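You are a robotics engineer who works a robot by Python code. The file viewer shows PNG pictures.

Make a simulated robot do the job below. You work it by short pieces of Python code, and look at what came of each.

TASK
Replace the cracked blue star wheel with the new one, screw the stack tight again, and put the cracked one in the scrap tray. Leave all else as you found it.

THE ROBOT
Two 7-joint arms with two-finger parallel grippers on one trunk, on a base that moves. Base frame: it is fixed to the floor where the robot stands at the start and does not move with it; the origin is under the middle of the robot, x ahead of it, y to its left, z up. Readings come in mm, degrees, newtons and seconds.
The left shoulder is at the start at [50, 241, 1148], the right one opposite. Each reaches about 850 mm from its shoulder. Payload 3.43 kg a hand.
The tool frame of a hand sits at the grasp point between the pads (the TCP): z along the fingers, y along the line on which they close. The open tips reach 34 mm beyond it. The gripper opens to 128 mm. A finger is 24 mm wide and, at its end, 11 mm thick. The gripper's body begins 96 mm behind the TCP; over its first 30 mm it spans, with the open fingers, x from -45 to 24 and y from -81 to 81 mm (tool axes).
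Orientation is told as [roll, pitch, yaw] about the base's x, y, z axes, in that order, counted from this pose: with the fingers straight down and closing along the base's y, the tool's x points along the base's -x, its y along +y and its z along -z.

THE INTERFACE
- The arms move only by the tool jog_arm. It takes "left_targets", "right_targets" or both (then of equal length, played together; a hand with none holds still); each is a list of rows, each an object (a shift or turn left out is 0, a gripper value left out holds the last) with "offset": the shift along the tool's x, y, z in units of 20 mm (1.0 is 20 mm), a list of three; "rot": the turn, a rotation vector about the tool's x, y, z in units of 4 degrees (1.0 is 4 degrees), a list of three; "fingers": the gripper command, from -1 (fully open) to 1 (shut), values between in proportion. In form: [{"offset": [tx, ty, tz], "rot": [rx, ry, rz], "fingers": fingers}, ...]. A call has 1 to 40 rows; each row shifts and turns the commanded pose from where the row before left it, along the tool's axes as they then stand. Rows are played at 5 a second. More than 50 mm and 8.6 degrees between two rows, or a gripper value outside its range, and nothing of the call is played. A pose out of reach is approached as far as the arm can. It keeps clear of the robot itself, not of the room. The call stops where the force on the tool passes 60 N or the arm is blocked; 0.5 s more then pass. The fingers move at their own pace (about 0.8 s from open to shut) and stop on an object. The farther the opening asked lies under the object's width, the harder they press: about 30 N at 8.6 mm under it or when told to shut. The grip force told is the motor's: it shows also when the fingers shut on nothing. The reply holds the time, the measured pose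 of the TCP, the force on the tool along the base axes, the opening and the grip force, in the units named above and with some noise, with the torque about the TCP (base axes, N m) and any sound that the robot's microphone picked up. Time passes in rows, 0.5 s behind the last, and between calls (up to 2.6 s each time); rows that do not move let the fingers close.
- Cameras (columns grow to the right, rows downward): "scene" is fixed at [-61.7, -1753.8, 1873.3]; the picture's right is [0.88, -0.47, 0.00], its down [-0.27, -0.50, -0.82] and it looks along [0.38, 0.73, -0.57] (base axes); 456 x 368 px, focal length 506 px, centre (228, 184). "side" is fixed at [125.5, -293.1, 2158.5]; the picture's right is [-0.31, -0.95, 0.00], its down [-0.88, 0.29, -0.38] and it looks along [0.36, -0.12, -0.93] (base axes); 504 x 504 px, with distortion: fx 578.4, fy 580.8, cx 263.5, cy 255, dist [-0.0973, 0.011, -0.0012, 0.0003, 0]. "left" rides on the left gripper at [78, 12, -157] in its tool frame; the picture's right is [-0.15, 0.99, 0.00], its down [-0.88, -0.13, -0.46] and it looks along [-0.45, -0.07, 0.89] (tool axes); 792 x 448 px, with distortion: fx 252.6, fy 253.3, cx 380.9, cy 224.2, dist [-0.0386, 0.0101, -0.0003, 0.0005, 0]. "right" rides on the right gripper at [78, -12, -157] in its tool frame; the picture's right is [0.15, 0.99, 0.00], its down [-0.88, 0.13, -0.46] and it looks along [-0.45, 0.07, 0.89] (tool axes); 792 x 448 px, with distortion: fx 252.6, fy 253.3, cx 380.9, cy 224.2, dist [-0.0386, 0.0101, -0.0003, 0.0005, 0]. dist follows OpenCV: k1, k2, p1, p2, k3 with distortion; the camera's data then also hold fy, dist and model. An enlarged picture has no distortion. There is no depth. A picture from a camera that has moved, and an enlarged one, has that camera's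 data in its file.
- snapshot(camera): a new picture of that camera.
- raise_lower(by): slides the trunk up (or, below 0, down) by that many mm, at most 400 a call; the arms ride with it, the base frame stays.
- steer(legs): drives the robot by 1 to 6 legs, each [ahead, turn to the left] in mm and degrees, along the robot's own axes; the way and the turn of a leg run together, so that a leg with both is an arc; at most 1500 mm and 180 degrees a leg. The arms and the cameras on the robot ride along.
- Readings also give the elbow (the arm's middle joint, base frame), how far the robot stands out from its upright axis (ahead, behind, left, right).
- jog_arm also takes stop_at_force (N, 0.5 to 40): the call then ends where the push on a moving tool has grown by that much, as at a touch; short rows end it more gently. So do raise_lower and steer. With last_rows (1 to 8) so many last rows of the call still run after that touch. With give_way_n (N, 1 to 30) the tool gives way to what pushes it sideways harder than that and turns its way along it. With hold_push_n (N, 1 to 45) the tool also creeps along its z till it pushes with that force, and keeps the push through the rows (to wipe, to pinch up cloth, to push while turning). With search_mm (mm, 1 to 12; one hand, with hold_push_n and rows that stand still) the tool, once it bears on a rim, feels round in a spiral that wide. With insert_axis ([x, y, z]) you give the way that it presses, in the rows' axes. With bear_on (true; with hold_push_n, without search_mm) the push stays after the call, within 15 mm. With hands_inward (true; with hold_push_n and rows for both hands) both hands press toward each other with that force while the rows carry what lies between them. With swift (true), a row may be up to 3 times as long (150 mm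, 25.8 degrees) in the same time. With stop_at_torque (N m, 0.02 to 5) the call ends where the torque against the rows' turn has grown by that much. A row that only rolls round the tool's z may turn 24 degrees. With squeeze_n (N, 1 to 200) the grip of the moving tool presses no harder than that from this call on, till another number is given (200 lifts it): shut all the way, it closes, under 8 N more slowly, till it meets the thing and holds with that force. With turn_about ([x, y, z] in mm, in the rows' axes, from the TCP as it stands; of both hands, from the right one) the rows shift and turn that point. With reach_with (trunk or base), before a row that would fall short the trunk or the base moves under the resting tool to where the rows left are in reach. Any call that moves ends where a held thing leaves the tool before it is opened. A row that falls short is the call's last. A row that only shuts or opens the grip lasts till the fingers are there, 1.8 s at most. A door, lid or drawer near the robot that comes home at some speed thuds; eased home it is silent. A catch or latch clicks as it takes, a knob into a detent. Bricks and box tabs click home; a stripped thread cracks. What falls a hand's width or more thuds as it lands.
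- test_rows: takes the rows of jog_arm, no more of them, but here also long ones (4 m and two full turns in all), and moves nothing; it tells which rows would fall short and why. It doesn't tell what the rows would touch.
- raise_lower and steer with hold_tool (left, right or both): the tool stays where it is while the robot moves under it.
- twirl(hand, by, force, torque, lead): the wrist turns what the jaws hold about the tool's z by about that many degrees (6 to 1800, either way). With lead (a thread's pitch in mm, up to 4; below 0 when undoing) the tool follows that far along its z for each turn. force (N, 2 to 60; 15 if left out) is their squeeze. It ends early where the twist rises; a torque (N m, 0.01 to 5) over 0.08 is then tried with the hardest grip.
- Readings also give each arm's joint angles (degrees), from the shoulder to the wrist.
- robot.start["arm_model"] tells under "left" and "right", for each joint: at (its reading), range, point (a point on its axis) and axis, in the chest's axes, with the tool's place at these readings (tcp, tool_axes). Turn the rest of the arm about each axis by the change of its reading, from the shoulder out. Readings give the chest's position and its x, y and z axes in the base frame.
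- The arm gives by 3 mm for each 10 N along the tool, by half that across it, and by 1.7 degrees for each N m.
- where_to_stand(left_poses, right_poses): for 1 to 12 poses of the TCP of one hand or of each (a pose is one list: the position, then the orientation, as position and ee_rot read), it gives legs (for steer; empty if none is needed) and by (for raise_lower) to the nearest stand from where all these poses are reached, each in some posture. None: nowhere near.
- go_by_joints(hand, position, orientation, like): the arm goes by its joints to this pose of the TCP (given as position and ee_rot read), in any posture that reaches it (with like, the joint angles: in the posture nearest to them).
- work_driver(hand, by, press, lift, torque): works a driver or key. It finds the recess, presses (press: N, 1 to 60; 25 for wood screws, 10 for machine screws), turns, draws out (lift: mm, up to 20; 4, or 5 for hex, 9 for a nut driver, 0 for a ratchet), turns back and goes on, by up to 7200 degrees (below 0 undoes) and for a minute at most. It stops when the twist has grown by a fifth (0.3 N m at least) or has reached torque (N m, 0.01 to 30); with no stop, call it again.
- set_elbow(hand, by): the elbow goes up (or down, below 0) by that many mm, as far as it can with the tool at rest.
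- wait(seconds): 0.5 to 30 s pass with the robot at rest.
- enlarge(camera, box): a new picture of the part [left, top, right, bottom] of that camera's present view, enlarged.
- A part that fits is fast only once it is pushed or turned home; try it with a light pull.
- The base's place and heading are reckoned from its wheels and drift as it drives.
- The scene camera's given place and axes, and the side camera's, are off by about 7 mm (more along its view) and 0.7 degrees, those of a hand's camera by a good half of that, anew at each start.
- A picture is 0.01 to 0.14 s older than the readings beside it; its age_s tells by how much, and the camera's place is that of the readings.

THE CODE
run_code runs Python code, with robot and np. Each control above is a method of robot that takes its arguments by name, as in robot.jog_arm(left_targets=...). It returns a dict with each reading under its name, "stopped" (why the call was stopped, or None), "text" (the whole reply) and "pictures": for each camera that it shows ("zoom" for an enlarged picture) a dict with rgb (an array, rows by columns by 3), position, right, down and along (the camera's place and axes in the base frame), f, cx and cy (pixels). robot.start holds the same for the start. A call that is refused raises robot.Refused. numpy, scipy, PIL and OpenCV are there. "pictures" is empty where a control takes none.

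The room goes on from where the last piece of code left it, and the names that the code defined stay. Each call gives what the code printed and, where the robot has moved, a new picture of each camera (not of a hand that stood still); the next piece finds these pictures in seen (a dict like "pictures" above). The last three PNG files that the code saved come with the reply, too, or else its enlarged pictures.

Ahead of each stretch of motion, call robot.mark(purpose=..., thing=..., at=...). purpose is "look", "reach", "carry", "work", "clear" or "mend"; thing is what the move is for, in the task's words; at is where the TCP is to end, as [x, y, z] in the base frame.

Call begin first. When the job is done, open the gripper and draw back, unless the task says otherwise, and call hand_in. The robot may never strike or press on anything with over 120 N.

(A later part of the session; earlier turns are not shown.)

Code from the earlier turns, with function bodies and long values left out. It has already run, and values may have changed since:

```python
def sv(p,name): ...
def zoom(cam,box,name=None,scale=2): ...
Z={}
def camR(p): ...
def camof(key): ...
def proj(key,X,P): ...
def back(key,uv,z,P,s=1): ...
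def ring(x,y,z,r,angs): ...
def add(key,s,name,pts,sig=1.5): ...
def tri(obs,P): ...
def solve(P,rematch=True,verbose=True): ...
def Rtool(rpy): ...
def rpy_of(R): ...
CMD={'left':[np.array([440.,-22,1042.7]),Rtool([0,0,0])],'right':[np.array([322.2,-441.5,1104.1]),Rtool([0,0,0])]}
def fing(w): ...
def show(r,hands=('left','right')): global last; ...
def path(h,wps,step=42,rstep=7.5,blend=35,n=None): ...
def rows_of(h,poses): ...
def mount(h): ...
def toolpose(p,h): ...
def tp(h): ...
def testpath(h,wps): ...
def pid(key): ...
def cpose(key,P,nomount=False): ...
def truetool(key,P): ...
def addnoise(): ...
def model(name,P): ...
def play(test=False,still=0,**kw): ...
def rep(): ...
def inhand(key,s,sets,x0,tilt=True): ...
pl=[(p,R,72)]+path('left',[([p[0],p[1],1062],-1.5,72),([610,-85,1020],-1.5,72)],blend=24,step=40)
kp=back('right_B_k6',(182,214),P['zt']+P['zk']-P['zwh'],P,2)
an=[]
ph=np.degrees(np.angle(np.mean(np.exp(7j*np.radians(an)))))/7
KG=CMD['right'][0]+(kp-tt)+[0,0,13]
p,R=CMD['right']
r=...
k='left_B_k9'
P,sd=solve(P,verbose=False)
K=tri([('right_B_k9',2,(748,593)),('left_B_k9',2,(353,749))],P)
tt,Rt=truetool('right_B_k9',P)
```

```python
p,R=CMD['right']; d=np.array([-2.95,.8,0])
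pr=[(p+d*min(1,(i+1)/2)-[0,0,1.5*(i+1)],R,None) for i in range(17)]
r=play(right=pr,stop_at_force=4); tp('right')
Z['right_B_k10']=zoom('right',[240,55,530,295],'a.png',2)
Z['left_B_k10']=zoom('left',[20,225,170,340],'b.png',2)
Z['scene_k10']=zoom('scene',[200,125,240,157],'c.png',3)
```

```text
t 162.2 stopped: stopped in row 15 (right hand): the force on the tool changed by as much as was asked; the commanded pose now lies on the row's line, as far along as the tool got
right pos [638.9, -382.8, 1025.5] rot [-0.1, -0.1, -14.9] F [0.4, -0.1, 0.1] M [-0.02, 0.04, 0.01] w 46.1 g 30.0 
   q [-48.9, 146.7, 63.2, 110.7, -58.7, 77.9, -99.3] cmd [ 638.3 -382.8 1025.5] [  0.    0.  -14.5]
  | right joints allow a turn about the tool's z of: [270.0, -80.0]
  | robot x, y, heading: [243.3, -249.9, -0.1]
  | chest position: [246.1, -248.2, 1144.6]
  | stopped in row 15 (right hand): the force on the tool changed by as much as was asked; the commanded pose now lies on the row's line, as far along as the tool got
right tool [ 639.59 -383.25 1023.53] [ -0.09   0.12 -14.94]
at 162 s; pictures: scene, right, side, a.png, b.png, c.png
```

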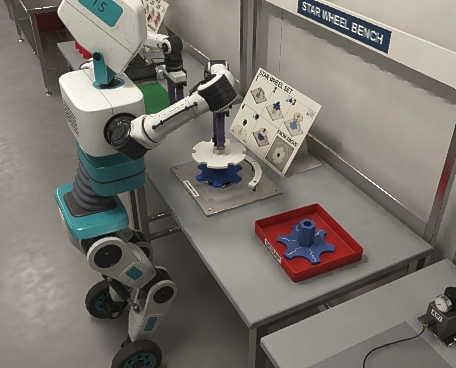

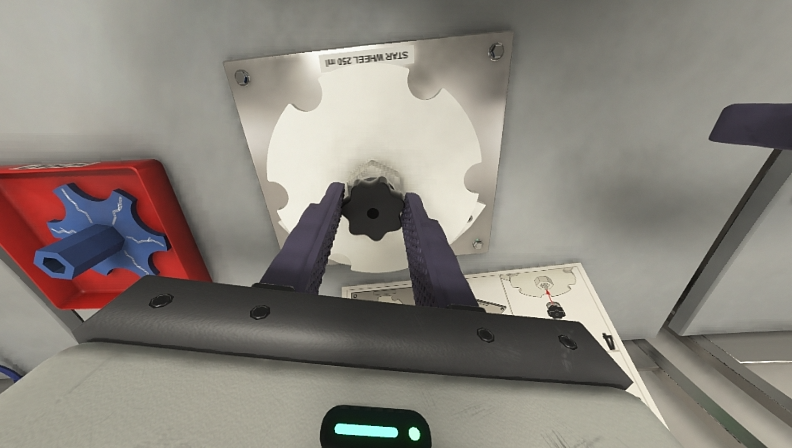

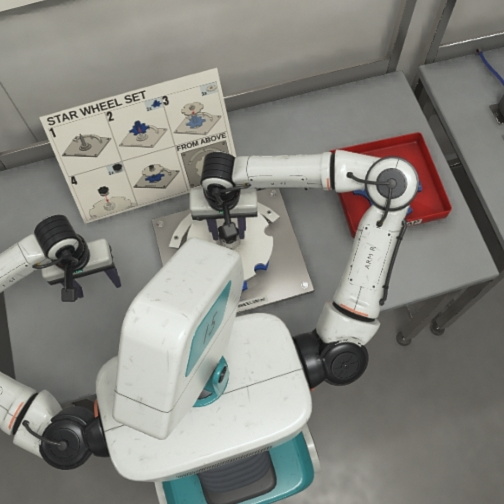

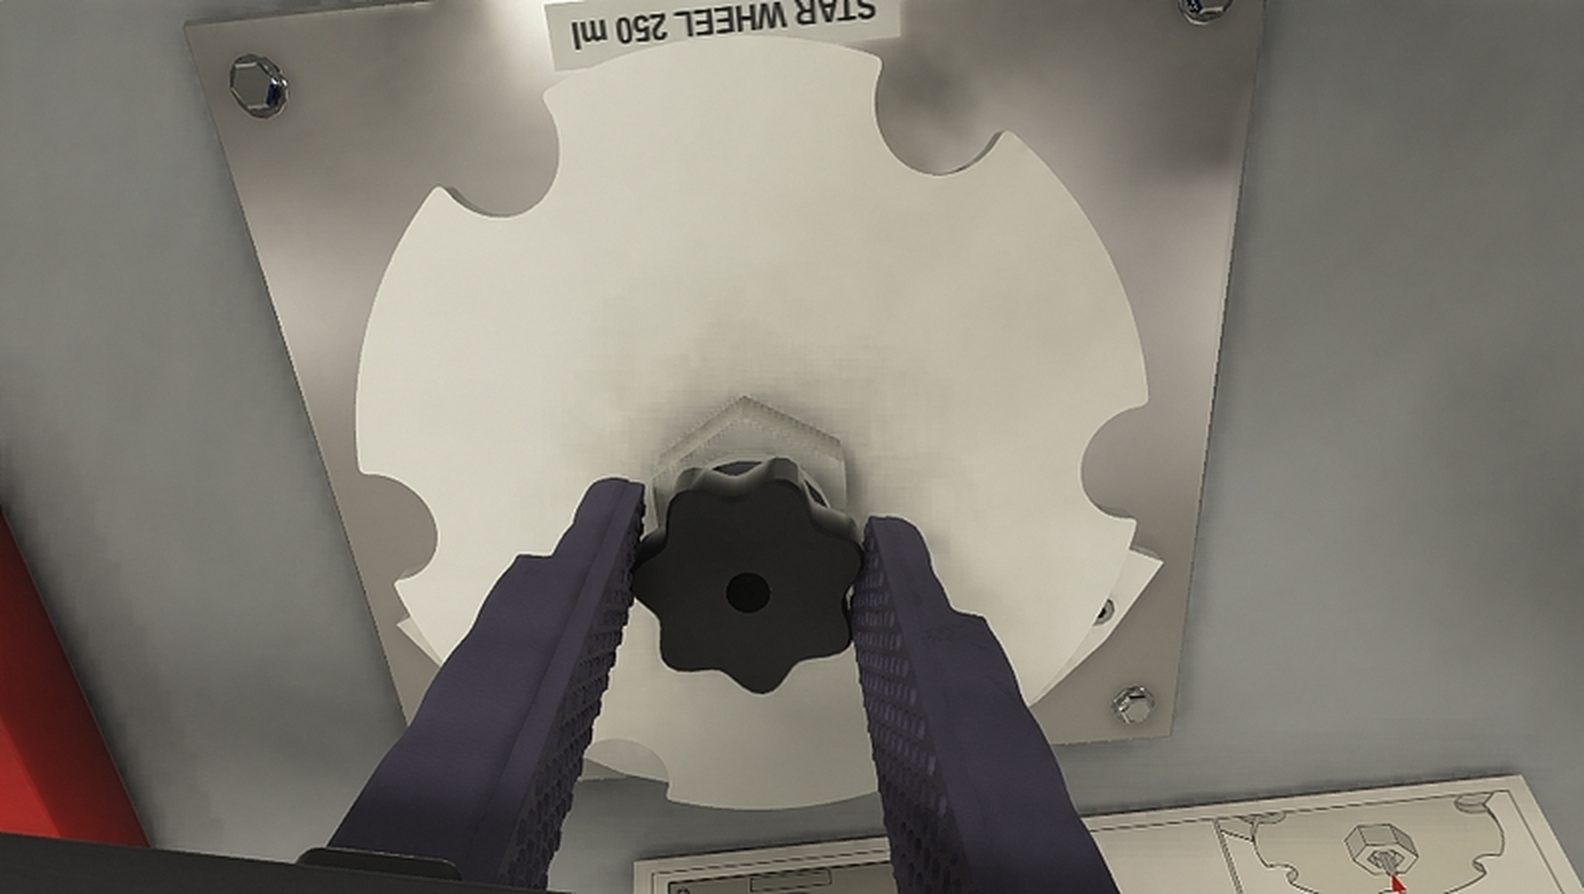

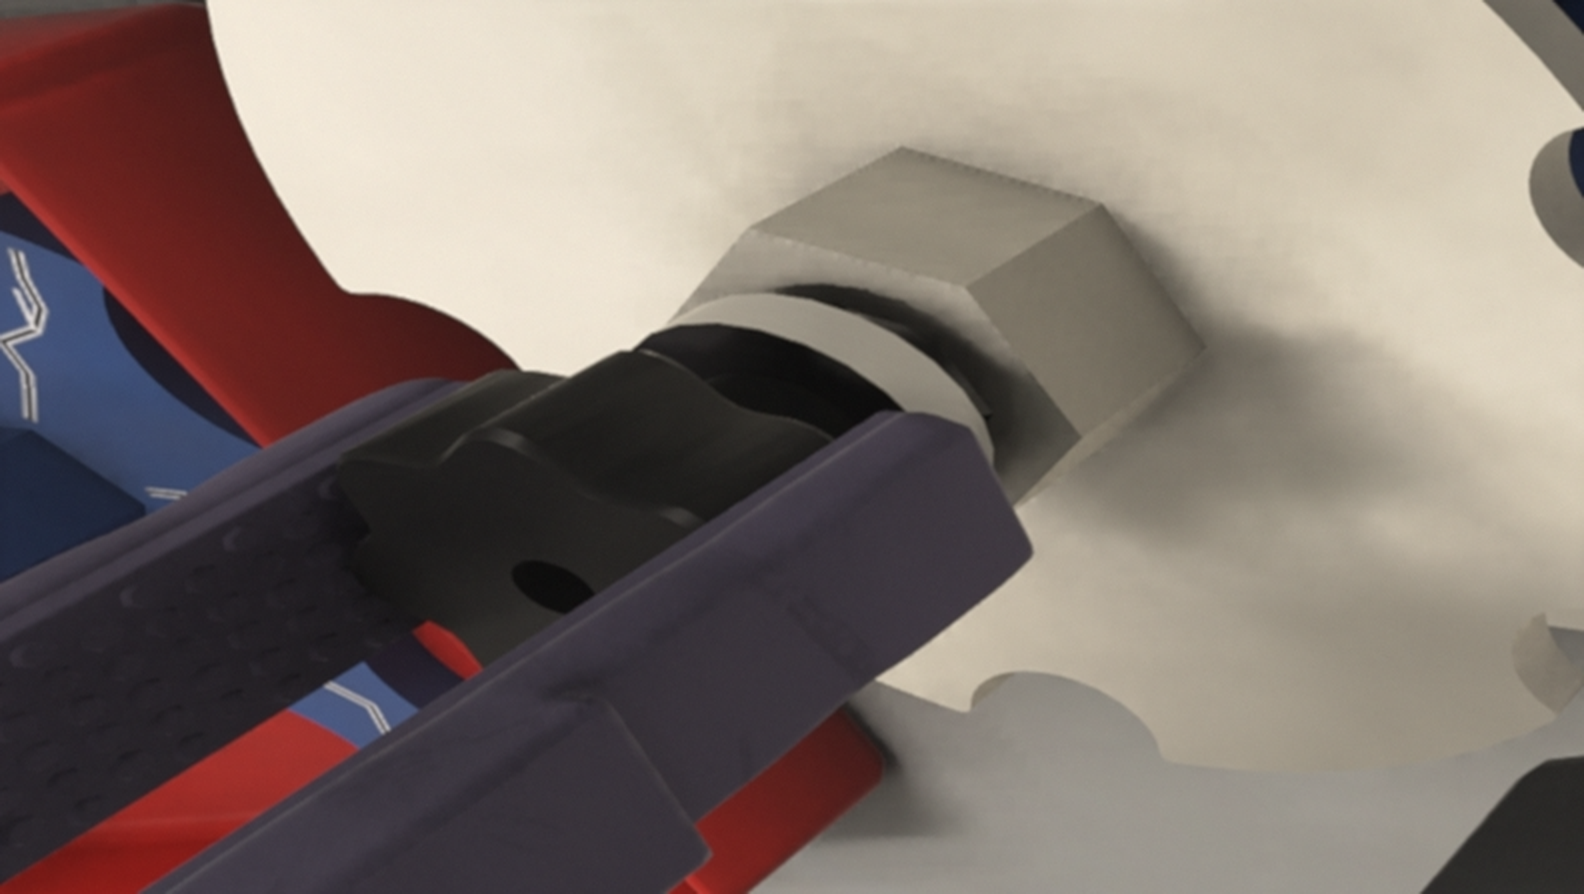

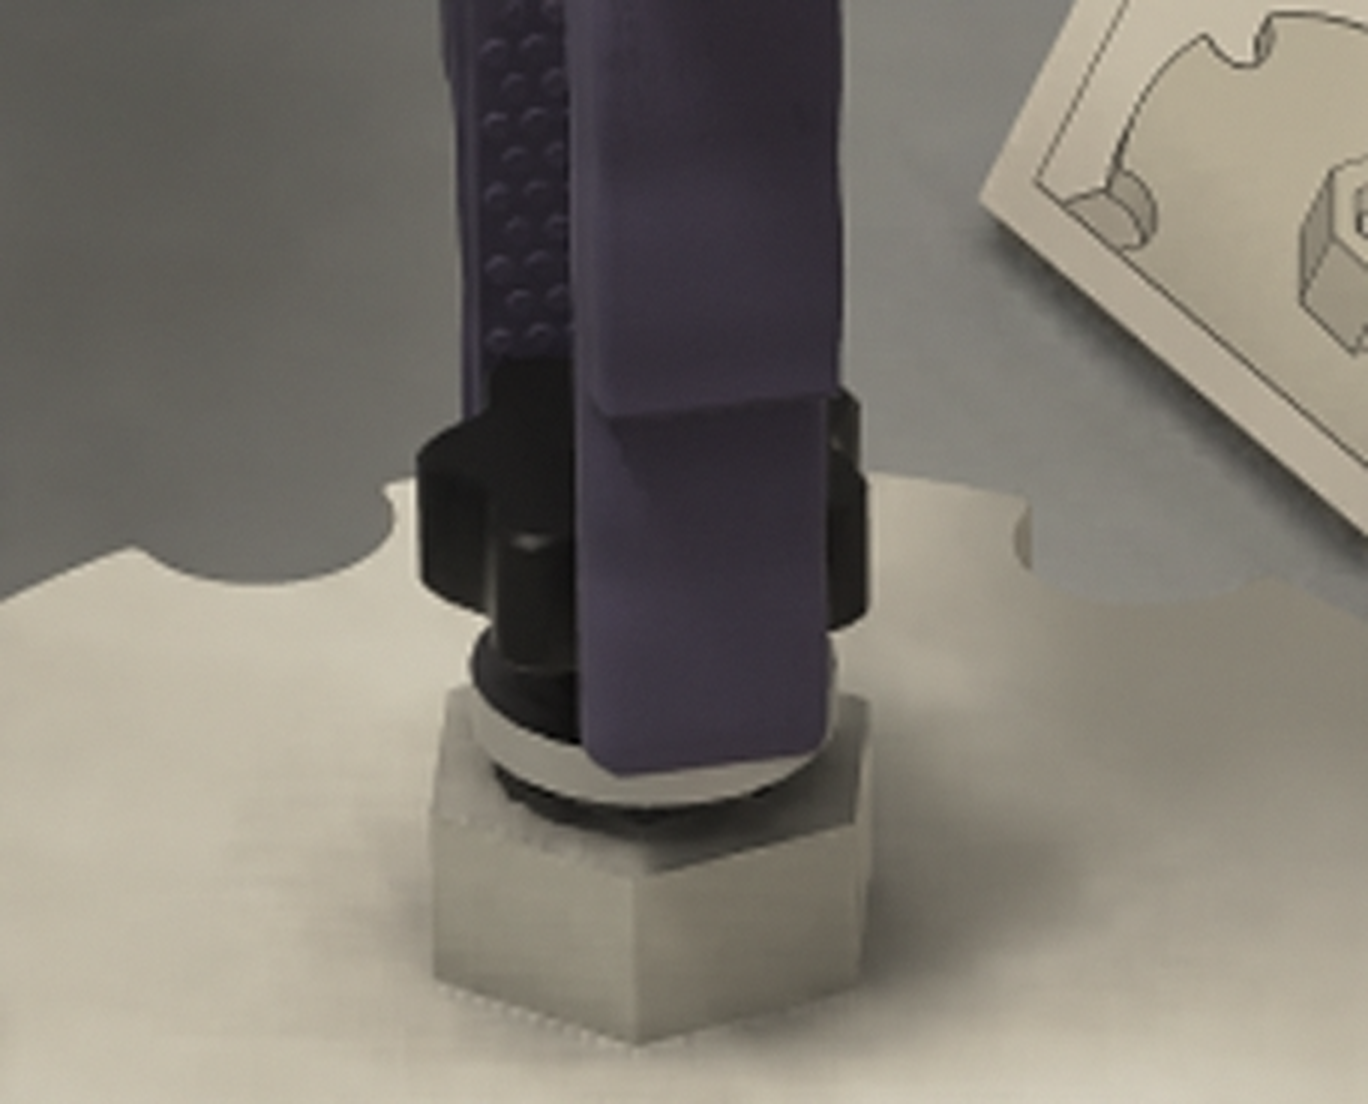

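```python
robot.mark(purpose='work',thing='knob on the star wheel stack',at=[640,-383.5,1019])
r=robot.twirl(hand='right',by=1800,force=20,torque=1.0,lead=1.25); show(r,('right',))
tp('right')
Z['right_B_k11']=zoom('right',[290,130,470,300],'a.png',2)
Z['left_B_k11']=zoom('left',[20,225,170,340],'b.png',2)
Z['scene_k11']=zoom('scene',[200,130,240,162],'c.png',2)
```

```text
t 200.1 stopped: the arm has no room for the strokes
right pos [640.8, -384.7, 1025.7] rot [0.2, -0.8, 71.4] F [-1.8, 2.3, 0.1] M [0.04, -0.02, 0.03] w 47.1 g 17.1 
   q [-46.8, 146.6, 60.5, 111.0, -57.1, 75.7, 172.7] cmd [ 638.3 -382.8 1025.5] [  0.    0.  -14.5]
  | robot x, y, heading: [243.2, -249.9, -0.1]
  | chest position: [245.7, -246.8, 1145.1]
  | fingers rolled: 408.0
  | strokes: 10
  | stopped: the arm has no room for the strokes
right tool [ 639.67 -384.14 1025.25] [ 0.13 -0.74 71.41]
at 200 s; pictures: scene, right, side, a.png, b.png, c.png
```

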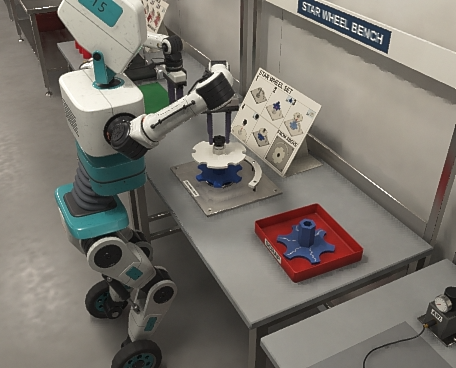

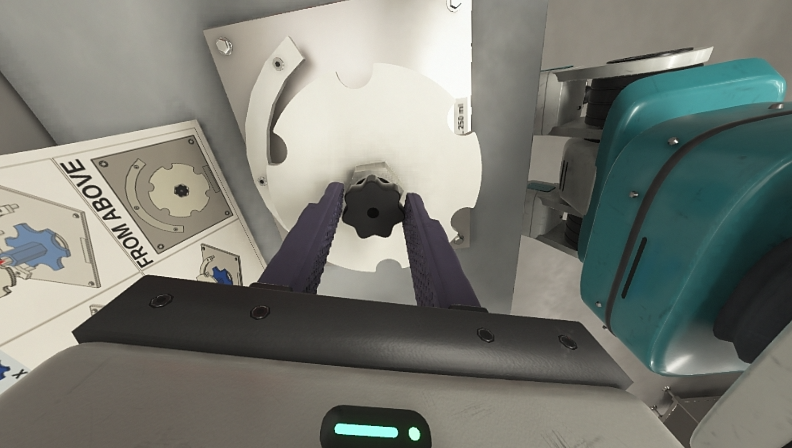

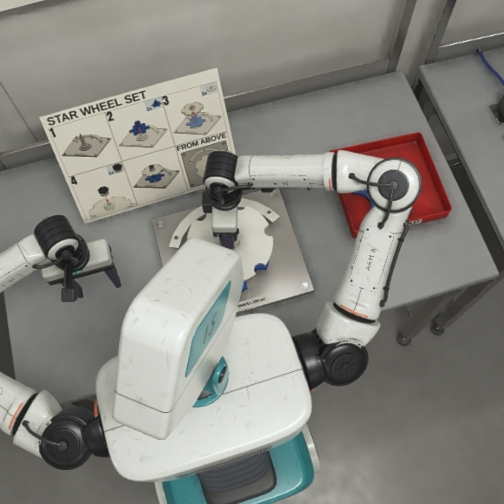

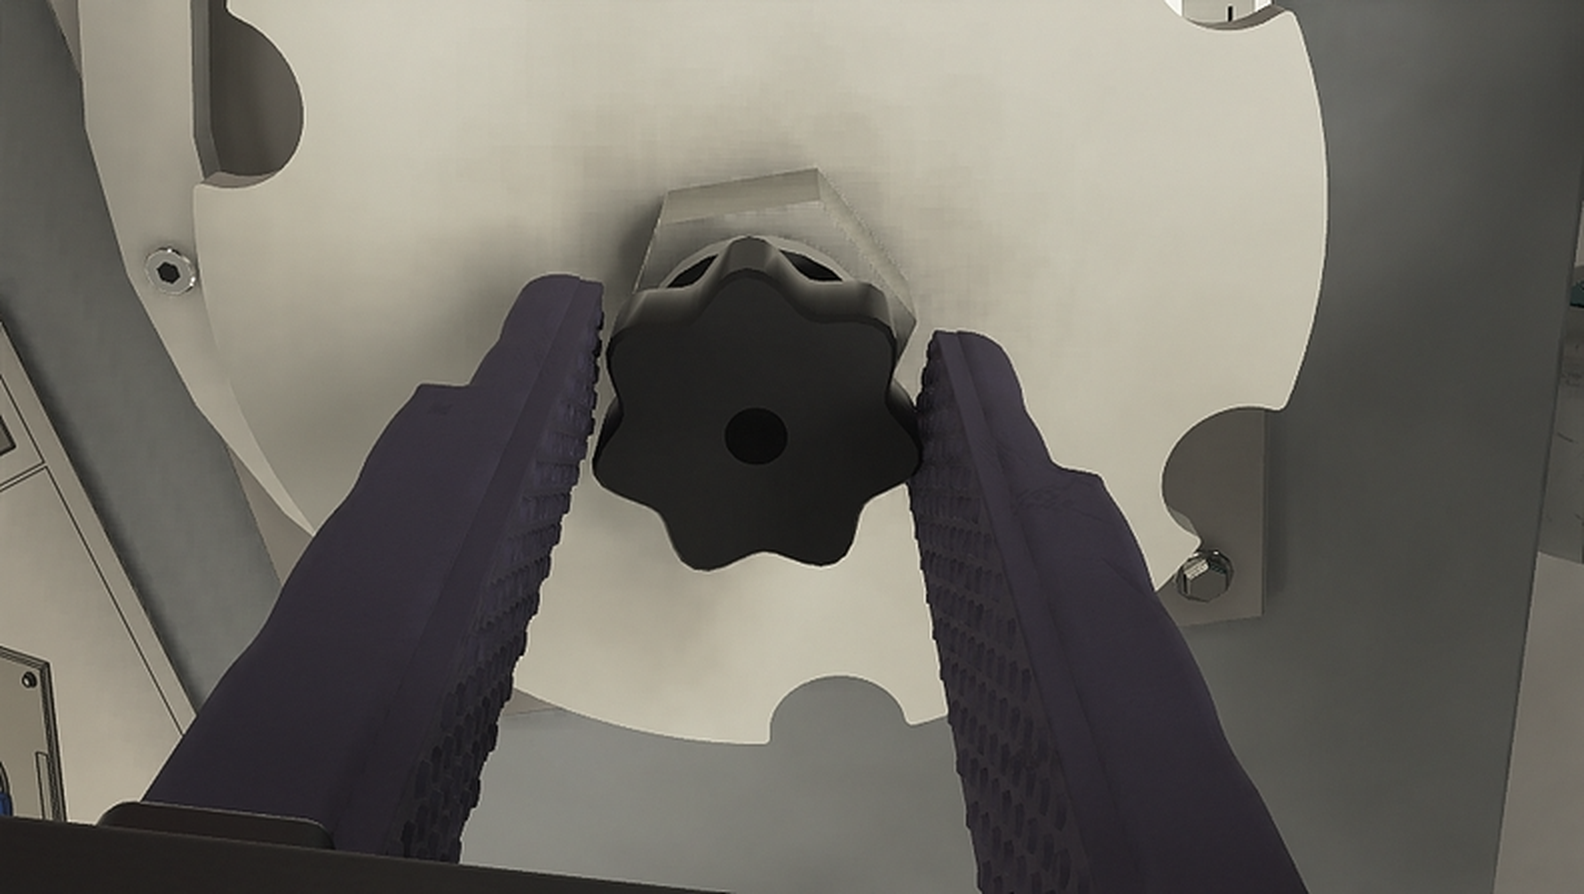

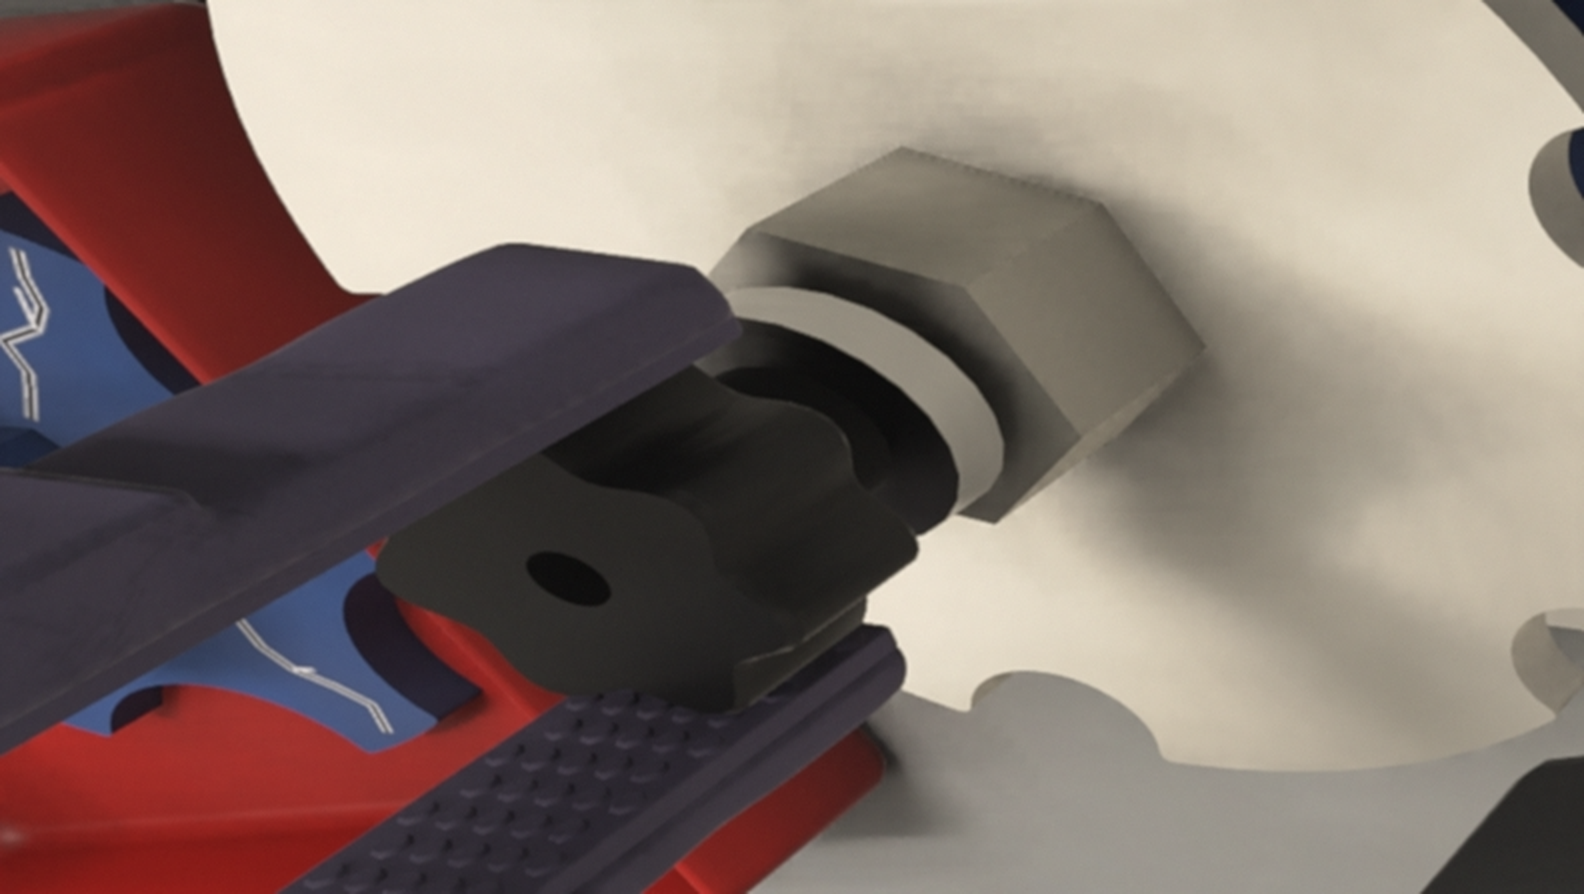

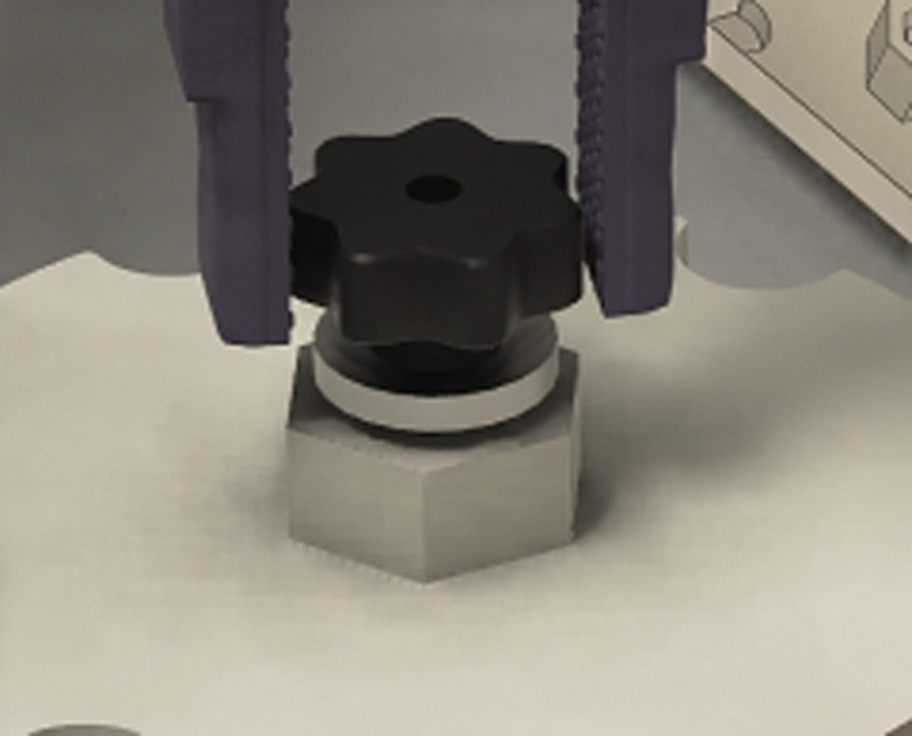

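```python
k='right_B_k11'
add(k,2,'w.tt',[(196,184),(226,9),(1293,12),(1286,408),(1202,547),(908,726),(769,743)],3); add(k,2,'w.base',[(818,168),(668,191)],3); add(k,2,'@g1',[(168,273)],2)
add('right_B_k10',2,'w.tt',[(437,187),(881,58),(1009,130),(1149,403),(1137,520),(666,797),(394,584),(359,472)],2.5); add('right_B_k10',2,'@bnr',[(250,85)],2)
addnoise(); P,sd=solve(P,verbose=False); rep()
for k,a,kl,b in [('right_B_k10',(748,593),'left_B_k10',(554,587)),('right_B_k11',(756,436),'left_B_k11',(568,578))]:
    K=tri([(k,2,a),(kl,2,b)],P); tt,Rt=truetool(k,P); print(k,K.round(2),'tool',tt.round(2),rpy_of(Rt).round(2),'in tool',(Rt.T@(K-tt)).round(2))
print(last['text'])
r=robot.test_rows(right_targets=[{'rot':[0,0,-5.5]}]*14); print(r['text'])
r=robot.test_rows(right_targets=[{'rot':[0,0,5.5]}]*3); print(r['text'])
```

```text
{'sx': 640.76, 'sy': -383.59, 'sth': -1.44, 'wth': -1.46, 'hth': -1.52, 'zs': 969.65, 'sR': 9.28, 'zst': 988.8, 'zw': 953.15, 'zwh': 973.04, 'zwb': 945.01, 'zo': 858.73, 'zt': 819.13, 'zk': 1005.34, 'nx': 626.14, 'ny': -79.35, 'nth': 12.51, 'bH': 85.84, 'left_t2': 1.8, 'right_t2': 7.63}
right_B_k10 [ 641.79 -384.09 1008.83] tool [ 640.18 -383.73 1024.3 ] [ -0.1    0.08 -14.98] in tool [-1.67  0.1  15.46]
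right_B_k11 [ 641.45 -383.39 1007.83] tool [ 640.61 -385.16 1024.74] [ 0.1  -0.71 71.39] in tool [-1.73 -0.27 16.93]
t: 200.1
left_position: [609.0, -83.0, 1020.1]
left_ee_rot: [-0.4, 0.0, -1.5]
left_wrist_force: [-0.1, 0.0, -0.3]
left_moment: [0.0, 0.0, 0.01]
left_grip_width: 71.5
left_grasp_force: 0.1
left_joint angles: [109.2, 45.9, -89.6, 119.5, -71.2, 95.4, -106.8]
left_elbow: [513.5, 199.6, 1219.2]
right_position: [640.8, -384.7, 1025.7]
right_ee_rot: [0.2, -0.8, 71.4]
right_wrist_force: [-1.8, 2.3, 0.1]
right_moment: [0.04, -0.02, 0.03]
right_grip_width: 47.1
right_grasp_force: 17.1
right_joint angles: [-46.8, 146.6, 60.5, 111.0, -57.1, 75.7, 172.7]
right_elbow: [495.5, -643.9, 1323.7]
trunk travel left (down, up): [-316.0, 85.0]
robot x, y, heading: [243.2, -249.9, -0.1]
stands out: [464.0, 280.0, 508.0, 466.0]
chest position: [245.7, -246.8, 1145.1]
chest axes: [[1.0, -0.001, 0.0001], [0.001, 1.0, -0.0003], [-0.0001, 0.0003, 1.0]]
fingers rolled: 408.0
strokes: 10
stopped: the arm has no room for the strokes
every row is in reach
right hand would fall short: row 1, 2, 3 (row 1: joint 2, 7 at its end (1 is at the shoulder); short by 1.0 mm and 23.0 degrees; another posture of the arm reaches the last pose; with reach_with the robot looks for a place from which the rows are in reach)
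at 200 s; pictures: scene, side
```

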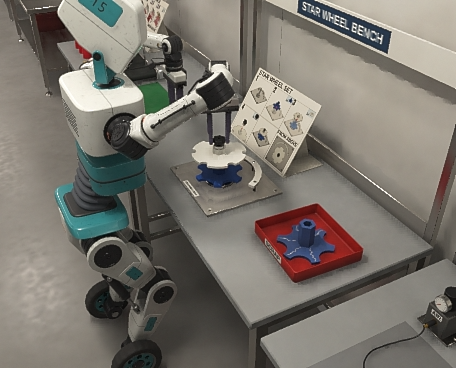

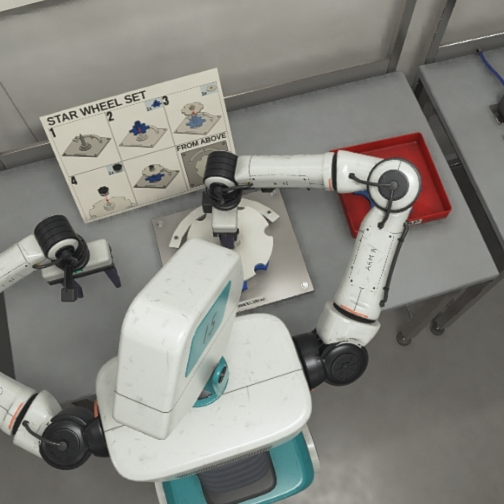

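```python
def phase(key,pts,z,c,s=2):
    C=back(key,c,z,P,s); an=[]
    for q in pts: X=back(key,q,z,P,s)-C; an.append(np.arctan2(X[1],X[0]))
    return np.degrees(np.angle(np.mean(np.exp(7j*np.array(an)))))/7
ph=phase('right_B_k11',[(750,268),(888,335),(920,460),(838,565),(697,569),(594,467),(618,337)],1008,(756,436)); print(ph,[(round(ph-14.6+51.43*i,1)) for i in range(-2,3)])
y0=[ph-14.6+51.43*i for i in range(-2,3)]; y0=max(y for y in y0 if y<48); back_by=(y0+360)-71.4; print(y0,back_by)
def roll(deg,dz=0,w=None,step=23):
    n=1
    pf=lambda n:np.minimum(1,np.minimum(np.arange(1,n+1),np.arange(n,0,-1))/2.)
    while pf(n).sum()*step<abs(deg): n+=1
    f=pf(n)/pf(n).sum(); rows=[{'rot':[0,0,float(deg*x/4)]} for x in f]
    if dz:
        for r_,x in zip(rows,f): r_['offset']=[0,0,float(dz*x/20)]
    return rows
robot.mark(purpose='work',thing='knob on the star wheel stack',at=[641,-383.7,1022])
rows=[{'fingers':fing(60)}]+roll(-back_by)
rt=robot.test_rows(right_targets=rows); print(rt['text'])
if 'every row' in rt['text']:
    r=robot.jog_arm(right_targets=rows); show(r,('right',)); tp('right')
    Z['right_B_k12']=zoom('right',[320,160,430,260],'a.png',2)
```

```text
4.3186668648623545 [np.float64(-113.1), np.float64(-61.7), np.float64(-10.3), np.float64(41.1), np.float64(92.6)]
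41.148666864862356 329.74866686486234
every row is in reach
t 204.3 stopped: None
right pos [640.5, -386.2, 1024.8] rot [0.4, -0.2, 41.1] F [-0.3, 0.0, -0.2] M [0.03, 0.02, 0.0] w 60.3 g 0.0 
   q [-57.0, 143.5, 72.6, 110.7, -64.1, 83.9, -152.4] cmd [ 638.3 -382.8 1025.5] [  0.    0.  -14.5]
  | right joints allow a turn about the tool's z of: [320.0, -20.0]
  | robot x, y, heading: [243.3, -249.9, -0.1]
  | chest position: [245.3, -249.1, 1145.3]
right tool [ 641.07 -385.46 1023.71] [ 0.42 -0.08 41.1 ]
at 204 s; pictures: scene, right, side, a.png
```

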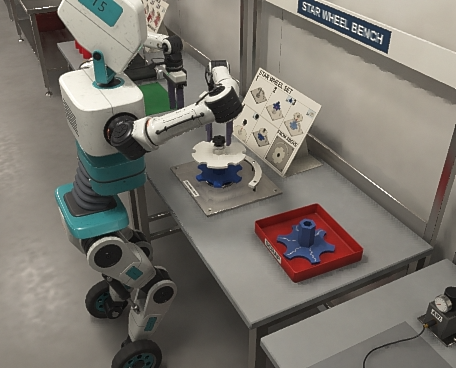

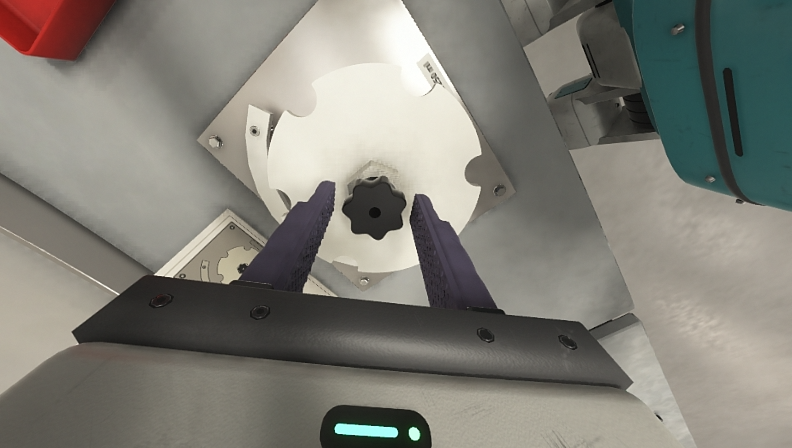

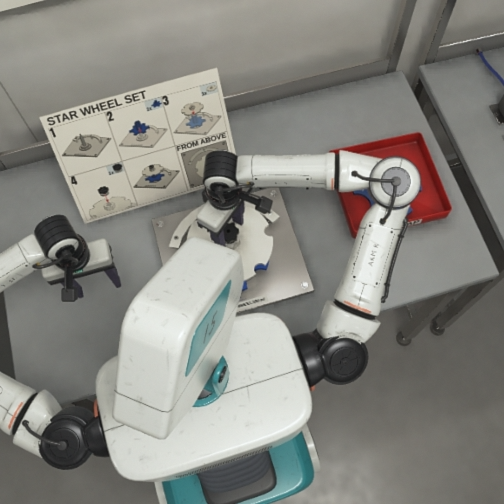

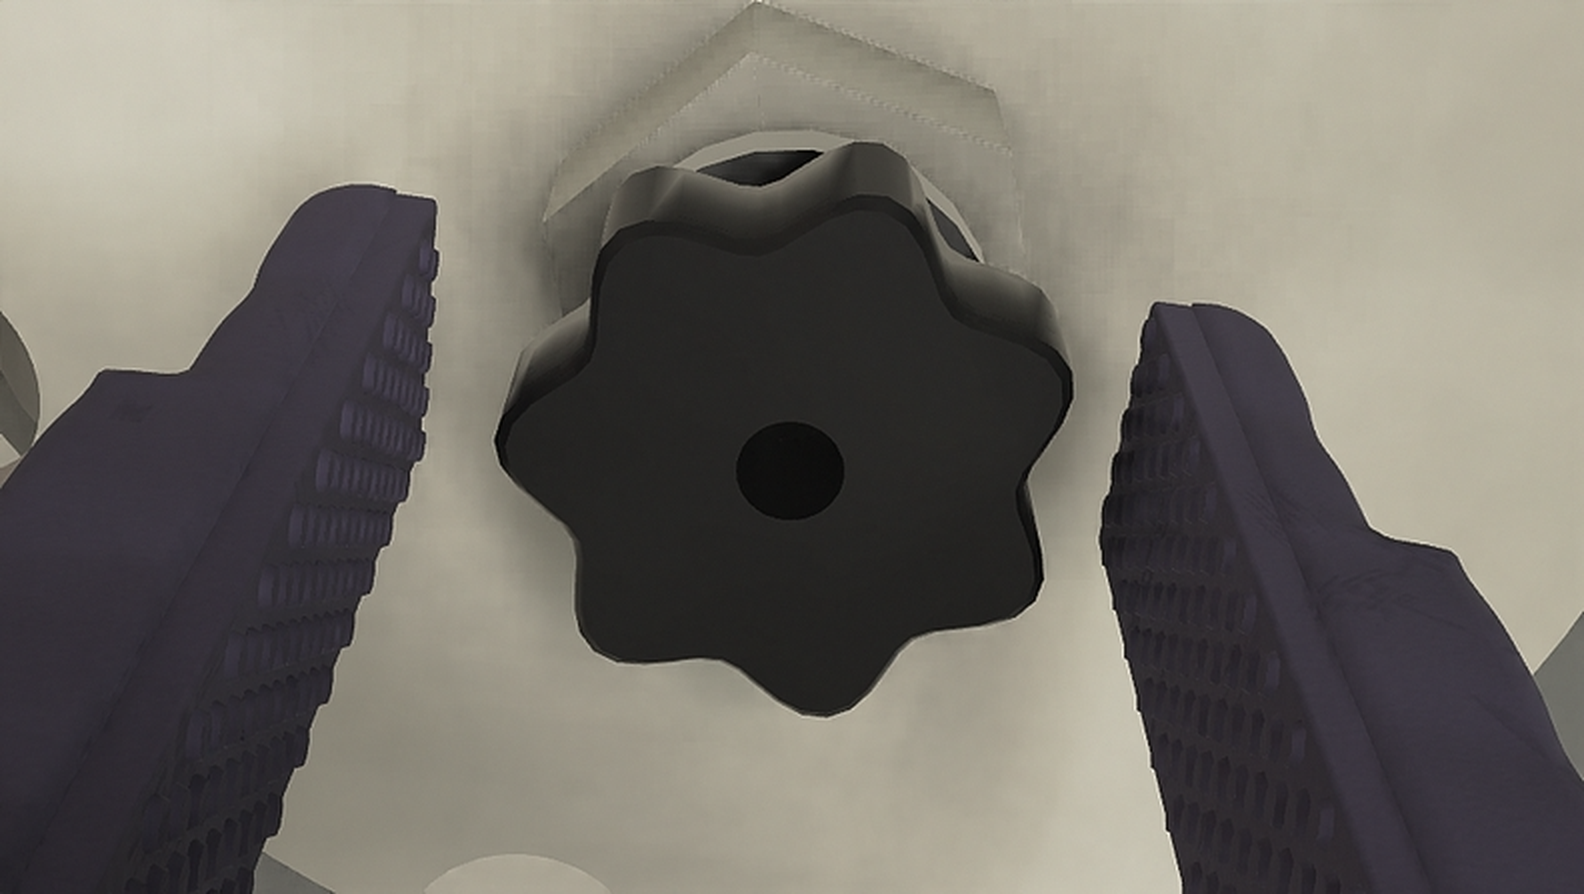

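```python
tt,Rt=truetool('right_B_k12',P); K=back('right_B_k12',(790,471),1008,P,2); print(K,Rt.T@(K-tt))
CMD['right']=[np.array([640.8,-385.6,1024.2]),Rtool([.38,-.2,41.1])]
q=(np.array([641.1,-384.1,1022.0]),Rtool([0,0,41.1]),0)
r=play(right=[q],still=1)
turned=0
def stroke(deg,tq=.4,step=23):
    r=robot.jog_arm(right_targets=roll(deg,step=step),stop_at_torque=tq); show(r,('right',)); return r
def regrip(deg,dz):
    r=robot.jog_arm(right_targets=[{'fingers':fing(58)}]+roll(-deg)+[{'offset':[0,0,dz/20],'fingers':1},{'fingers':1}]); show(r,('right',)); return r
if r['right_grasp_force']>20 and np.linalg.norm(r['right_wrist_force'])<8:
    try: rt=robot.test_rows(right_targets=roll(308.6)); print(rt['text'])
    except Exception as e: print(e)
    try:
        r=robot.jog_arm(right_targets=roll(308.6,dz=1.07),stop_at_torque=.4); show(r,('right',)); WITHLEAD=True
    except robot.Refused as e:
        print('refused',e); WITHLEAD=False; r=stroke(308.6)
    tp('right')
Z['scene_k13']=zoom('scene',[200,130,240,162],'a.png',2)
Z['right_B_k13']=zoom('right',[320,160,430,260],'b.png',1)
```

```text
[ 640.71396071 -384.040274   1008.        ] [-0.64297871  1.18660699 15.71564435]
t 205.5 stopped: None
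right pos [640.5, -384.2, 1023.7] rot [-0.1, 0.0, 41.1] F [-2.6, 1.3, -0.3] M [-0.04, 0.05, -0.02] w 47.0 g 29.9 
   q [-57.0, 144.1, 72.3, 110.8, -64.5, 83.7, -151.8] cmd [ 641.1 -384.1 1022. ] [ 0.   0.  41.1]
  | right joints allow a turn about the tool's z of: [320.0, -20.0]
  | robot x, y, heading: [243.3, -249.9, -0.1]
  | chest position: [245.0, -248.9, 1145.3]
every row is in reach
t 208.9 stopped: None
right pos [641.3, -383.1, 1021.0] rot [0.0, 0.0, 92.1] F [-2.3, 1.3, -0.5] M [0.03, -0.02, 0.04] w 47.0 g 29.9 
   q [-48.8, 146.9, 62.3, 111.0, -58.9, 76.9, 153.6] cmd [ 641.1 -384.1 1022. ] [ 0.   0.  41.1]
  | right joints allow a turn about the tool's z of: [20.0, -330.0]
  | robot x, y, heading: [243.3, -249.9, -0.1]
  | chest position: [245.5, -248.6, 1144.1]
right tool [ 640.36 -382.72 1022.43] [-1.200e-01  3.000e-02  9.196e+01]
at 209 s; pictures: scene, right, side, a.png, b.png
```

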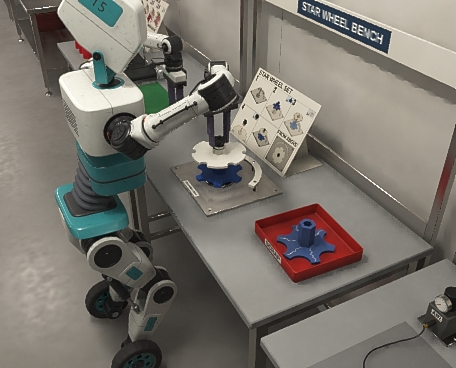

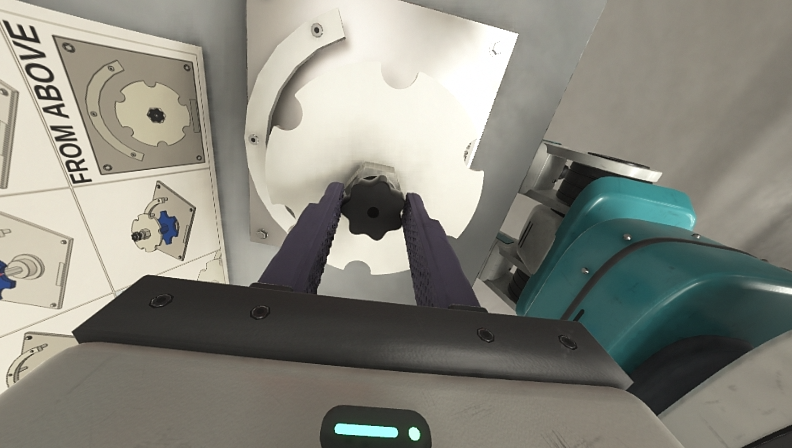

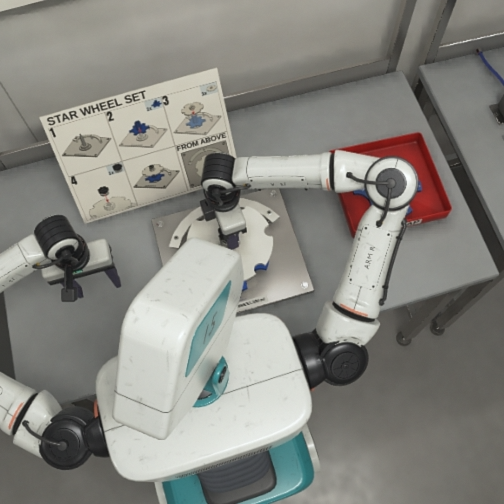

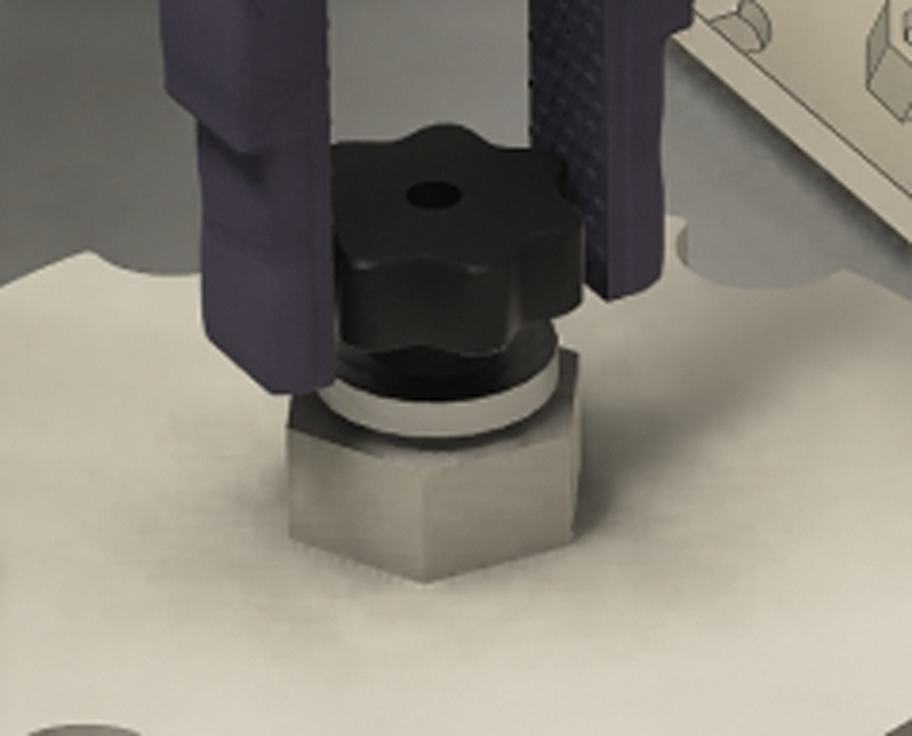

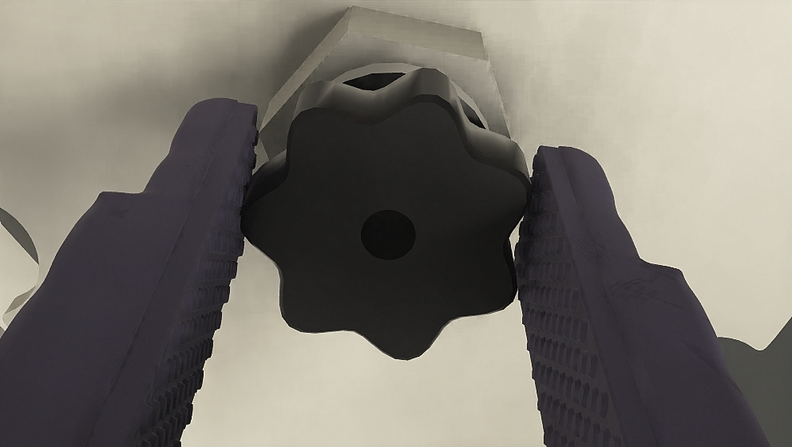

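```python
for i in range(2):
    r=regrip(308.6,0)
    if r['stopped'] or r['right_grasp_force']<20: break
    r=robot.jog_arm(right_targets=roll(308.6,dz=1.07),stop_at_torque=.3); show(r,('right',))
    if r['stopped']: break
tp('right')
Z['scene_k14']=zoom('scene',[200,130,240,162],'a.png',2)
Z['right_B_k14']=zoom('right',[320,160,430,260],'b.png',1)
Z['left_B_k14']=zoom('left',[20,225,170,340],'c.png',2)
```

```text
t 214.3 stopped: None
right pos [640.2, -383.2, 1023.4] rot [0.2, -0.1, 40.8] F [-0.2, 0.4, -0.5] M [0.0, 0.07, 0.0] w 46.7 g 30.0 
   q [-58.2, 143.6, 73.8, 110.8, -65.0, 84.6, -151.2] cmd [ 641.1 -384.1 1022. ] [ 0.   0.  41.1]
  | left_mean force: [-0.33, 0.21, -0.25]
  | right_mean force: [-0.03, -0.32, -0.19]
  | right joints allow a turn about the tool's z of: [320.0, -20.0]
  | robot x, y, heading: [243.3, -249.9, -0.1]
  | chest position: [245.8, -248.7, 1143.7]
t 217.7 stopped: None
right pos [641.7, -382.2, 1020.8] rot [0.2, 0.0, 92.2] F [-0.1, -0.4, 3.4] M [-0.05, 0.0, 0.02] w 46.7 g 29.9 
   q [-48.9, 146.9, 62.3, 110.7, -58.7, 77.1, 153.3] cmd [ 641.1 -384.1 1022. ] [ 0.   0.  41.1]
  | right joints allow a turn about the tool's z of: [10.0, -330.0]
  | robot x, y, heading: [243.3, -249.9, -0.1]
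  | chest position: [245.6, -248.7, 1143.7]
t 222.9 stopped: None
right pos [639.9, -382.6, 1019.9] rot [-0.1, -0.2, 40.5] F [-0.1, 0.1, 0.0] M [0.0, -0.01, -0.03] w 45.7 g 29.8 
   q [-58.2, 143.6, 73.6, 111.2, -65.5, 84.3, -150.7] cmd [ 641.1 -384.1 1022. ] [ 0.   0.  41.1]
  | left_mean force: [0.11, 0.32, -0.02]
  | right_mean force: [0.05, -0.67, 0.11]
  | right joints allow a turn about the tool's z of: [320.0, -20.0]
  | robot x, y, heading: [243.3, -249.9, -0.1]
  | chest position: [245.8, -248.7, 1143.9]
t 226.3 stopped: None
right pos [640.9, -382.1, 1019.6] rot [0.0, -0.2, 92.1] F [-0.7, 0.5, 0.0] M [0.04, -0.02, -0.02] w 45.7 g 29.7 
   q [-48.9, 146.7, 62.3, 111.1, -59.0, 76.7, 153.6] cmd [ 641.1 -384.1 1022. ] [ 0.   0.  41.1]
  | right joints allow a turn about the tool's z of: [10.0, -330.0]
  | robot x, y, heading: [243.3, -249.9, -0.1]
  | chest position: [245.8, -248.5, 1143.6]
right tool [ 639.74 -384.25 1020.98] [-1.200e-01 -7.000e-02  9.205e+01]
at 226 s; pictures: scene, side, a.png, b.png, c.png
```

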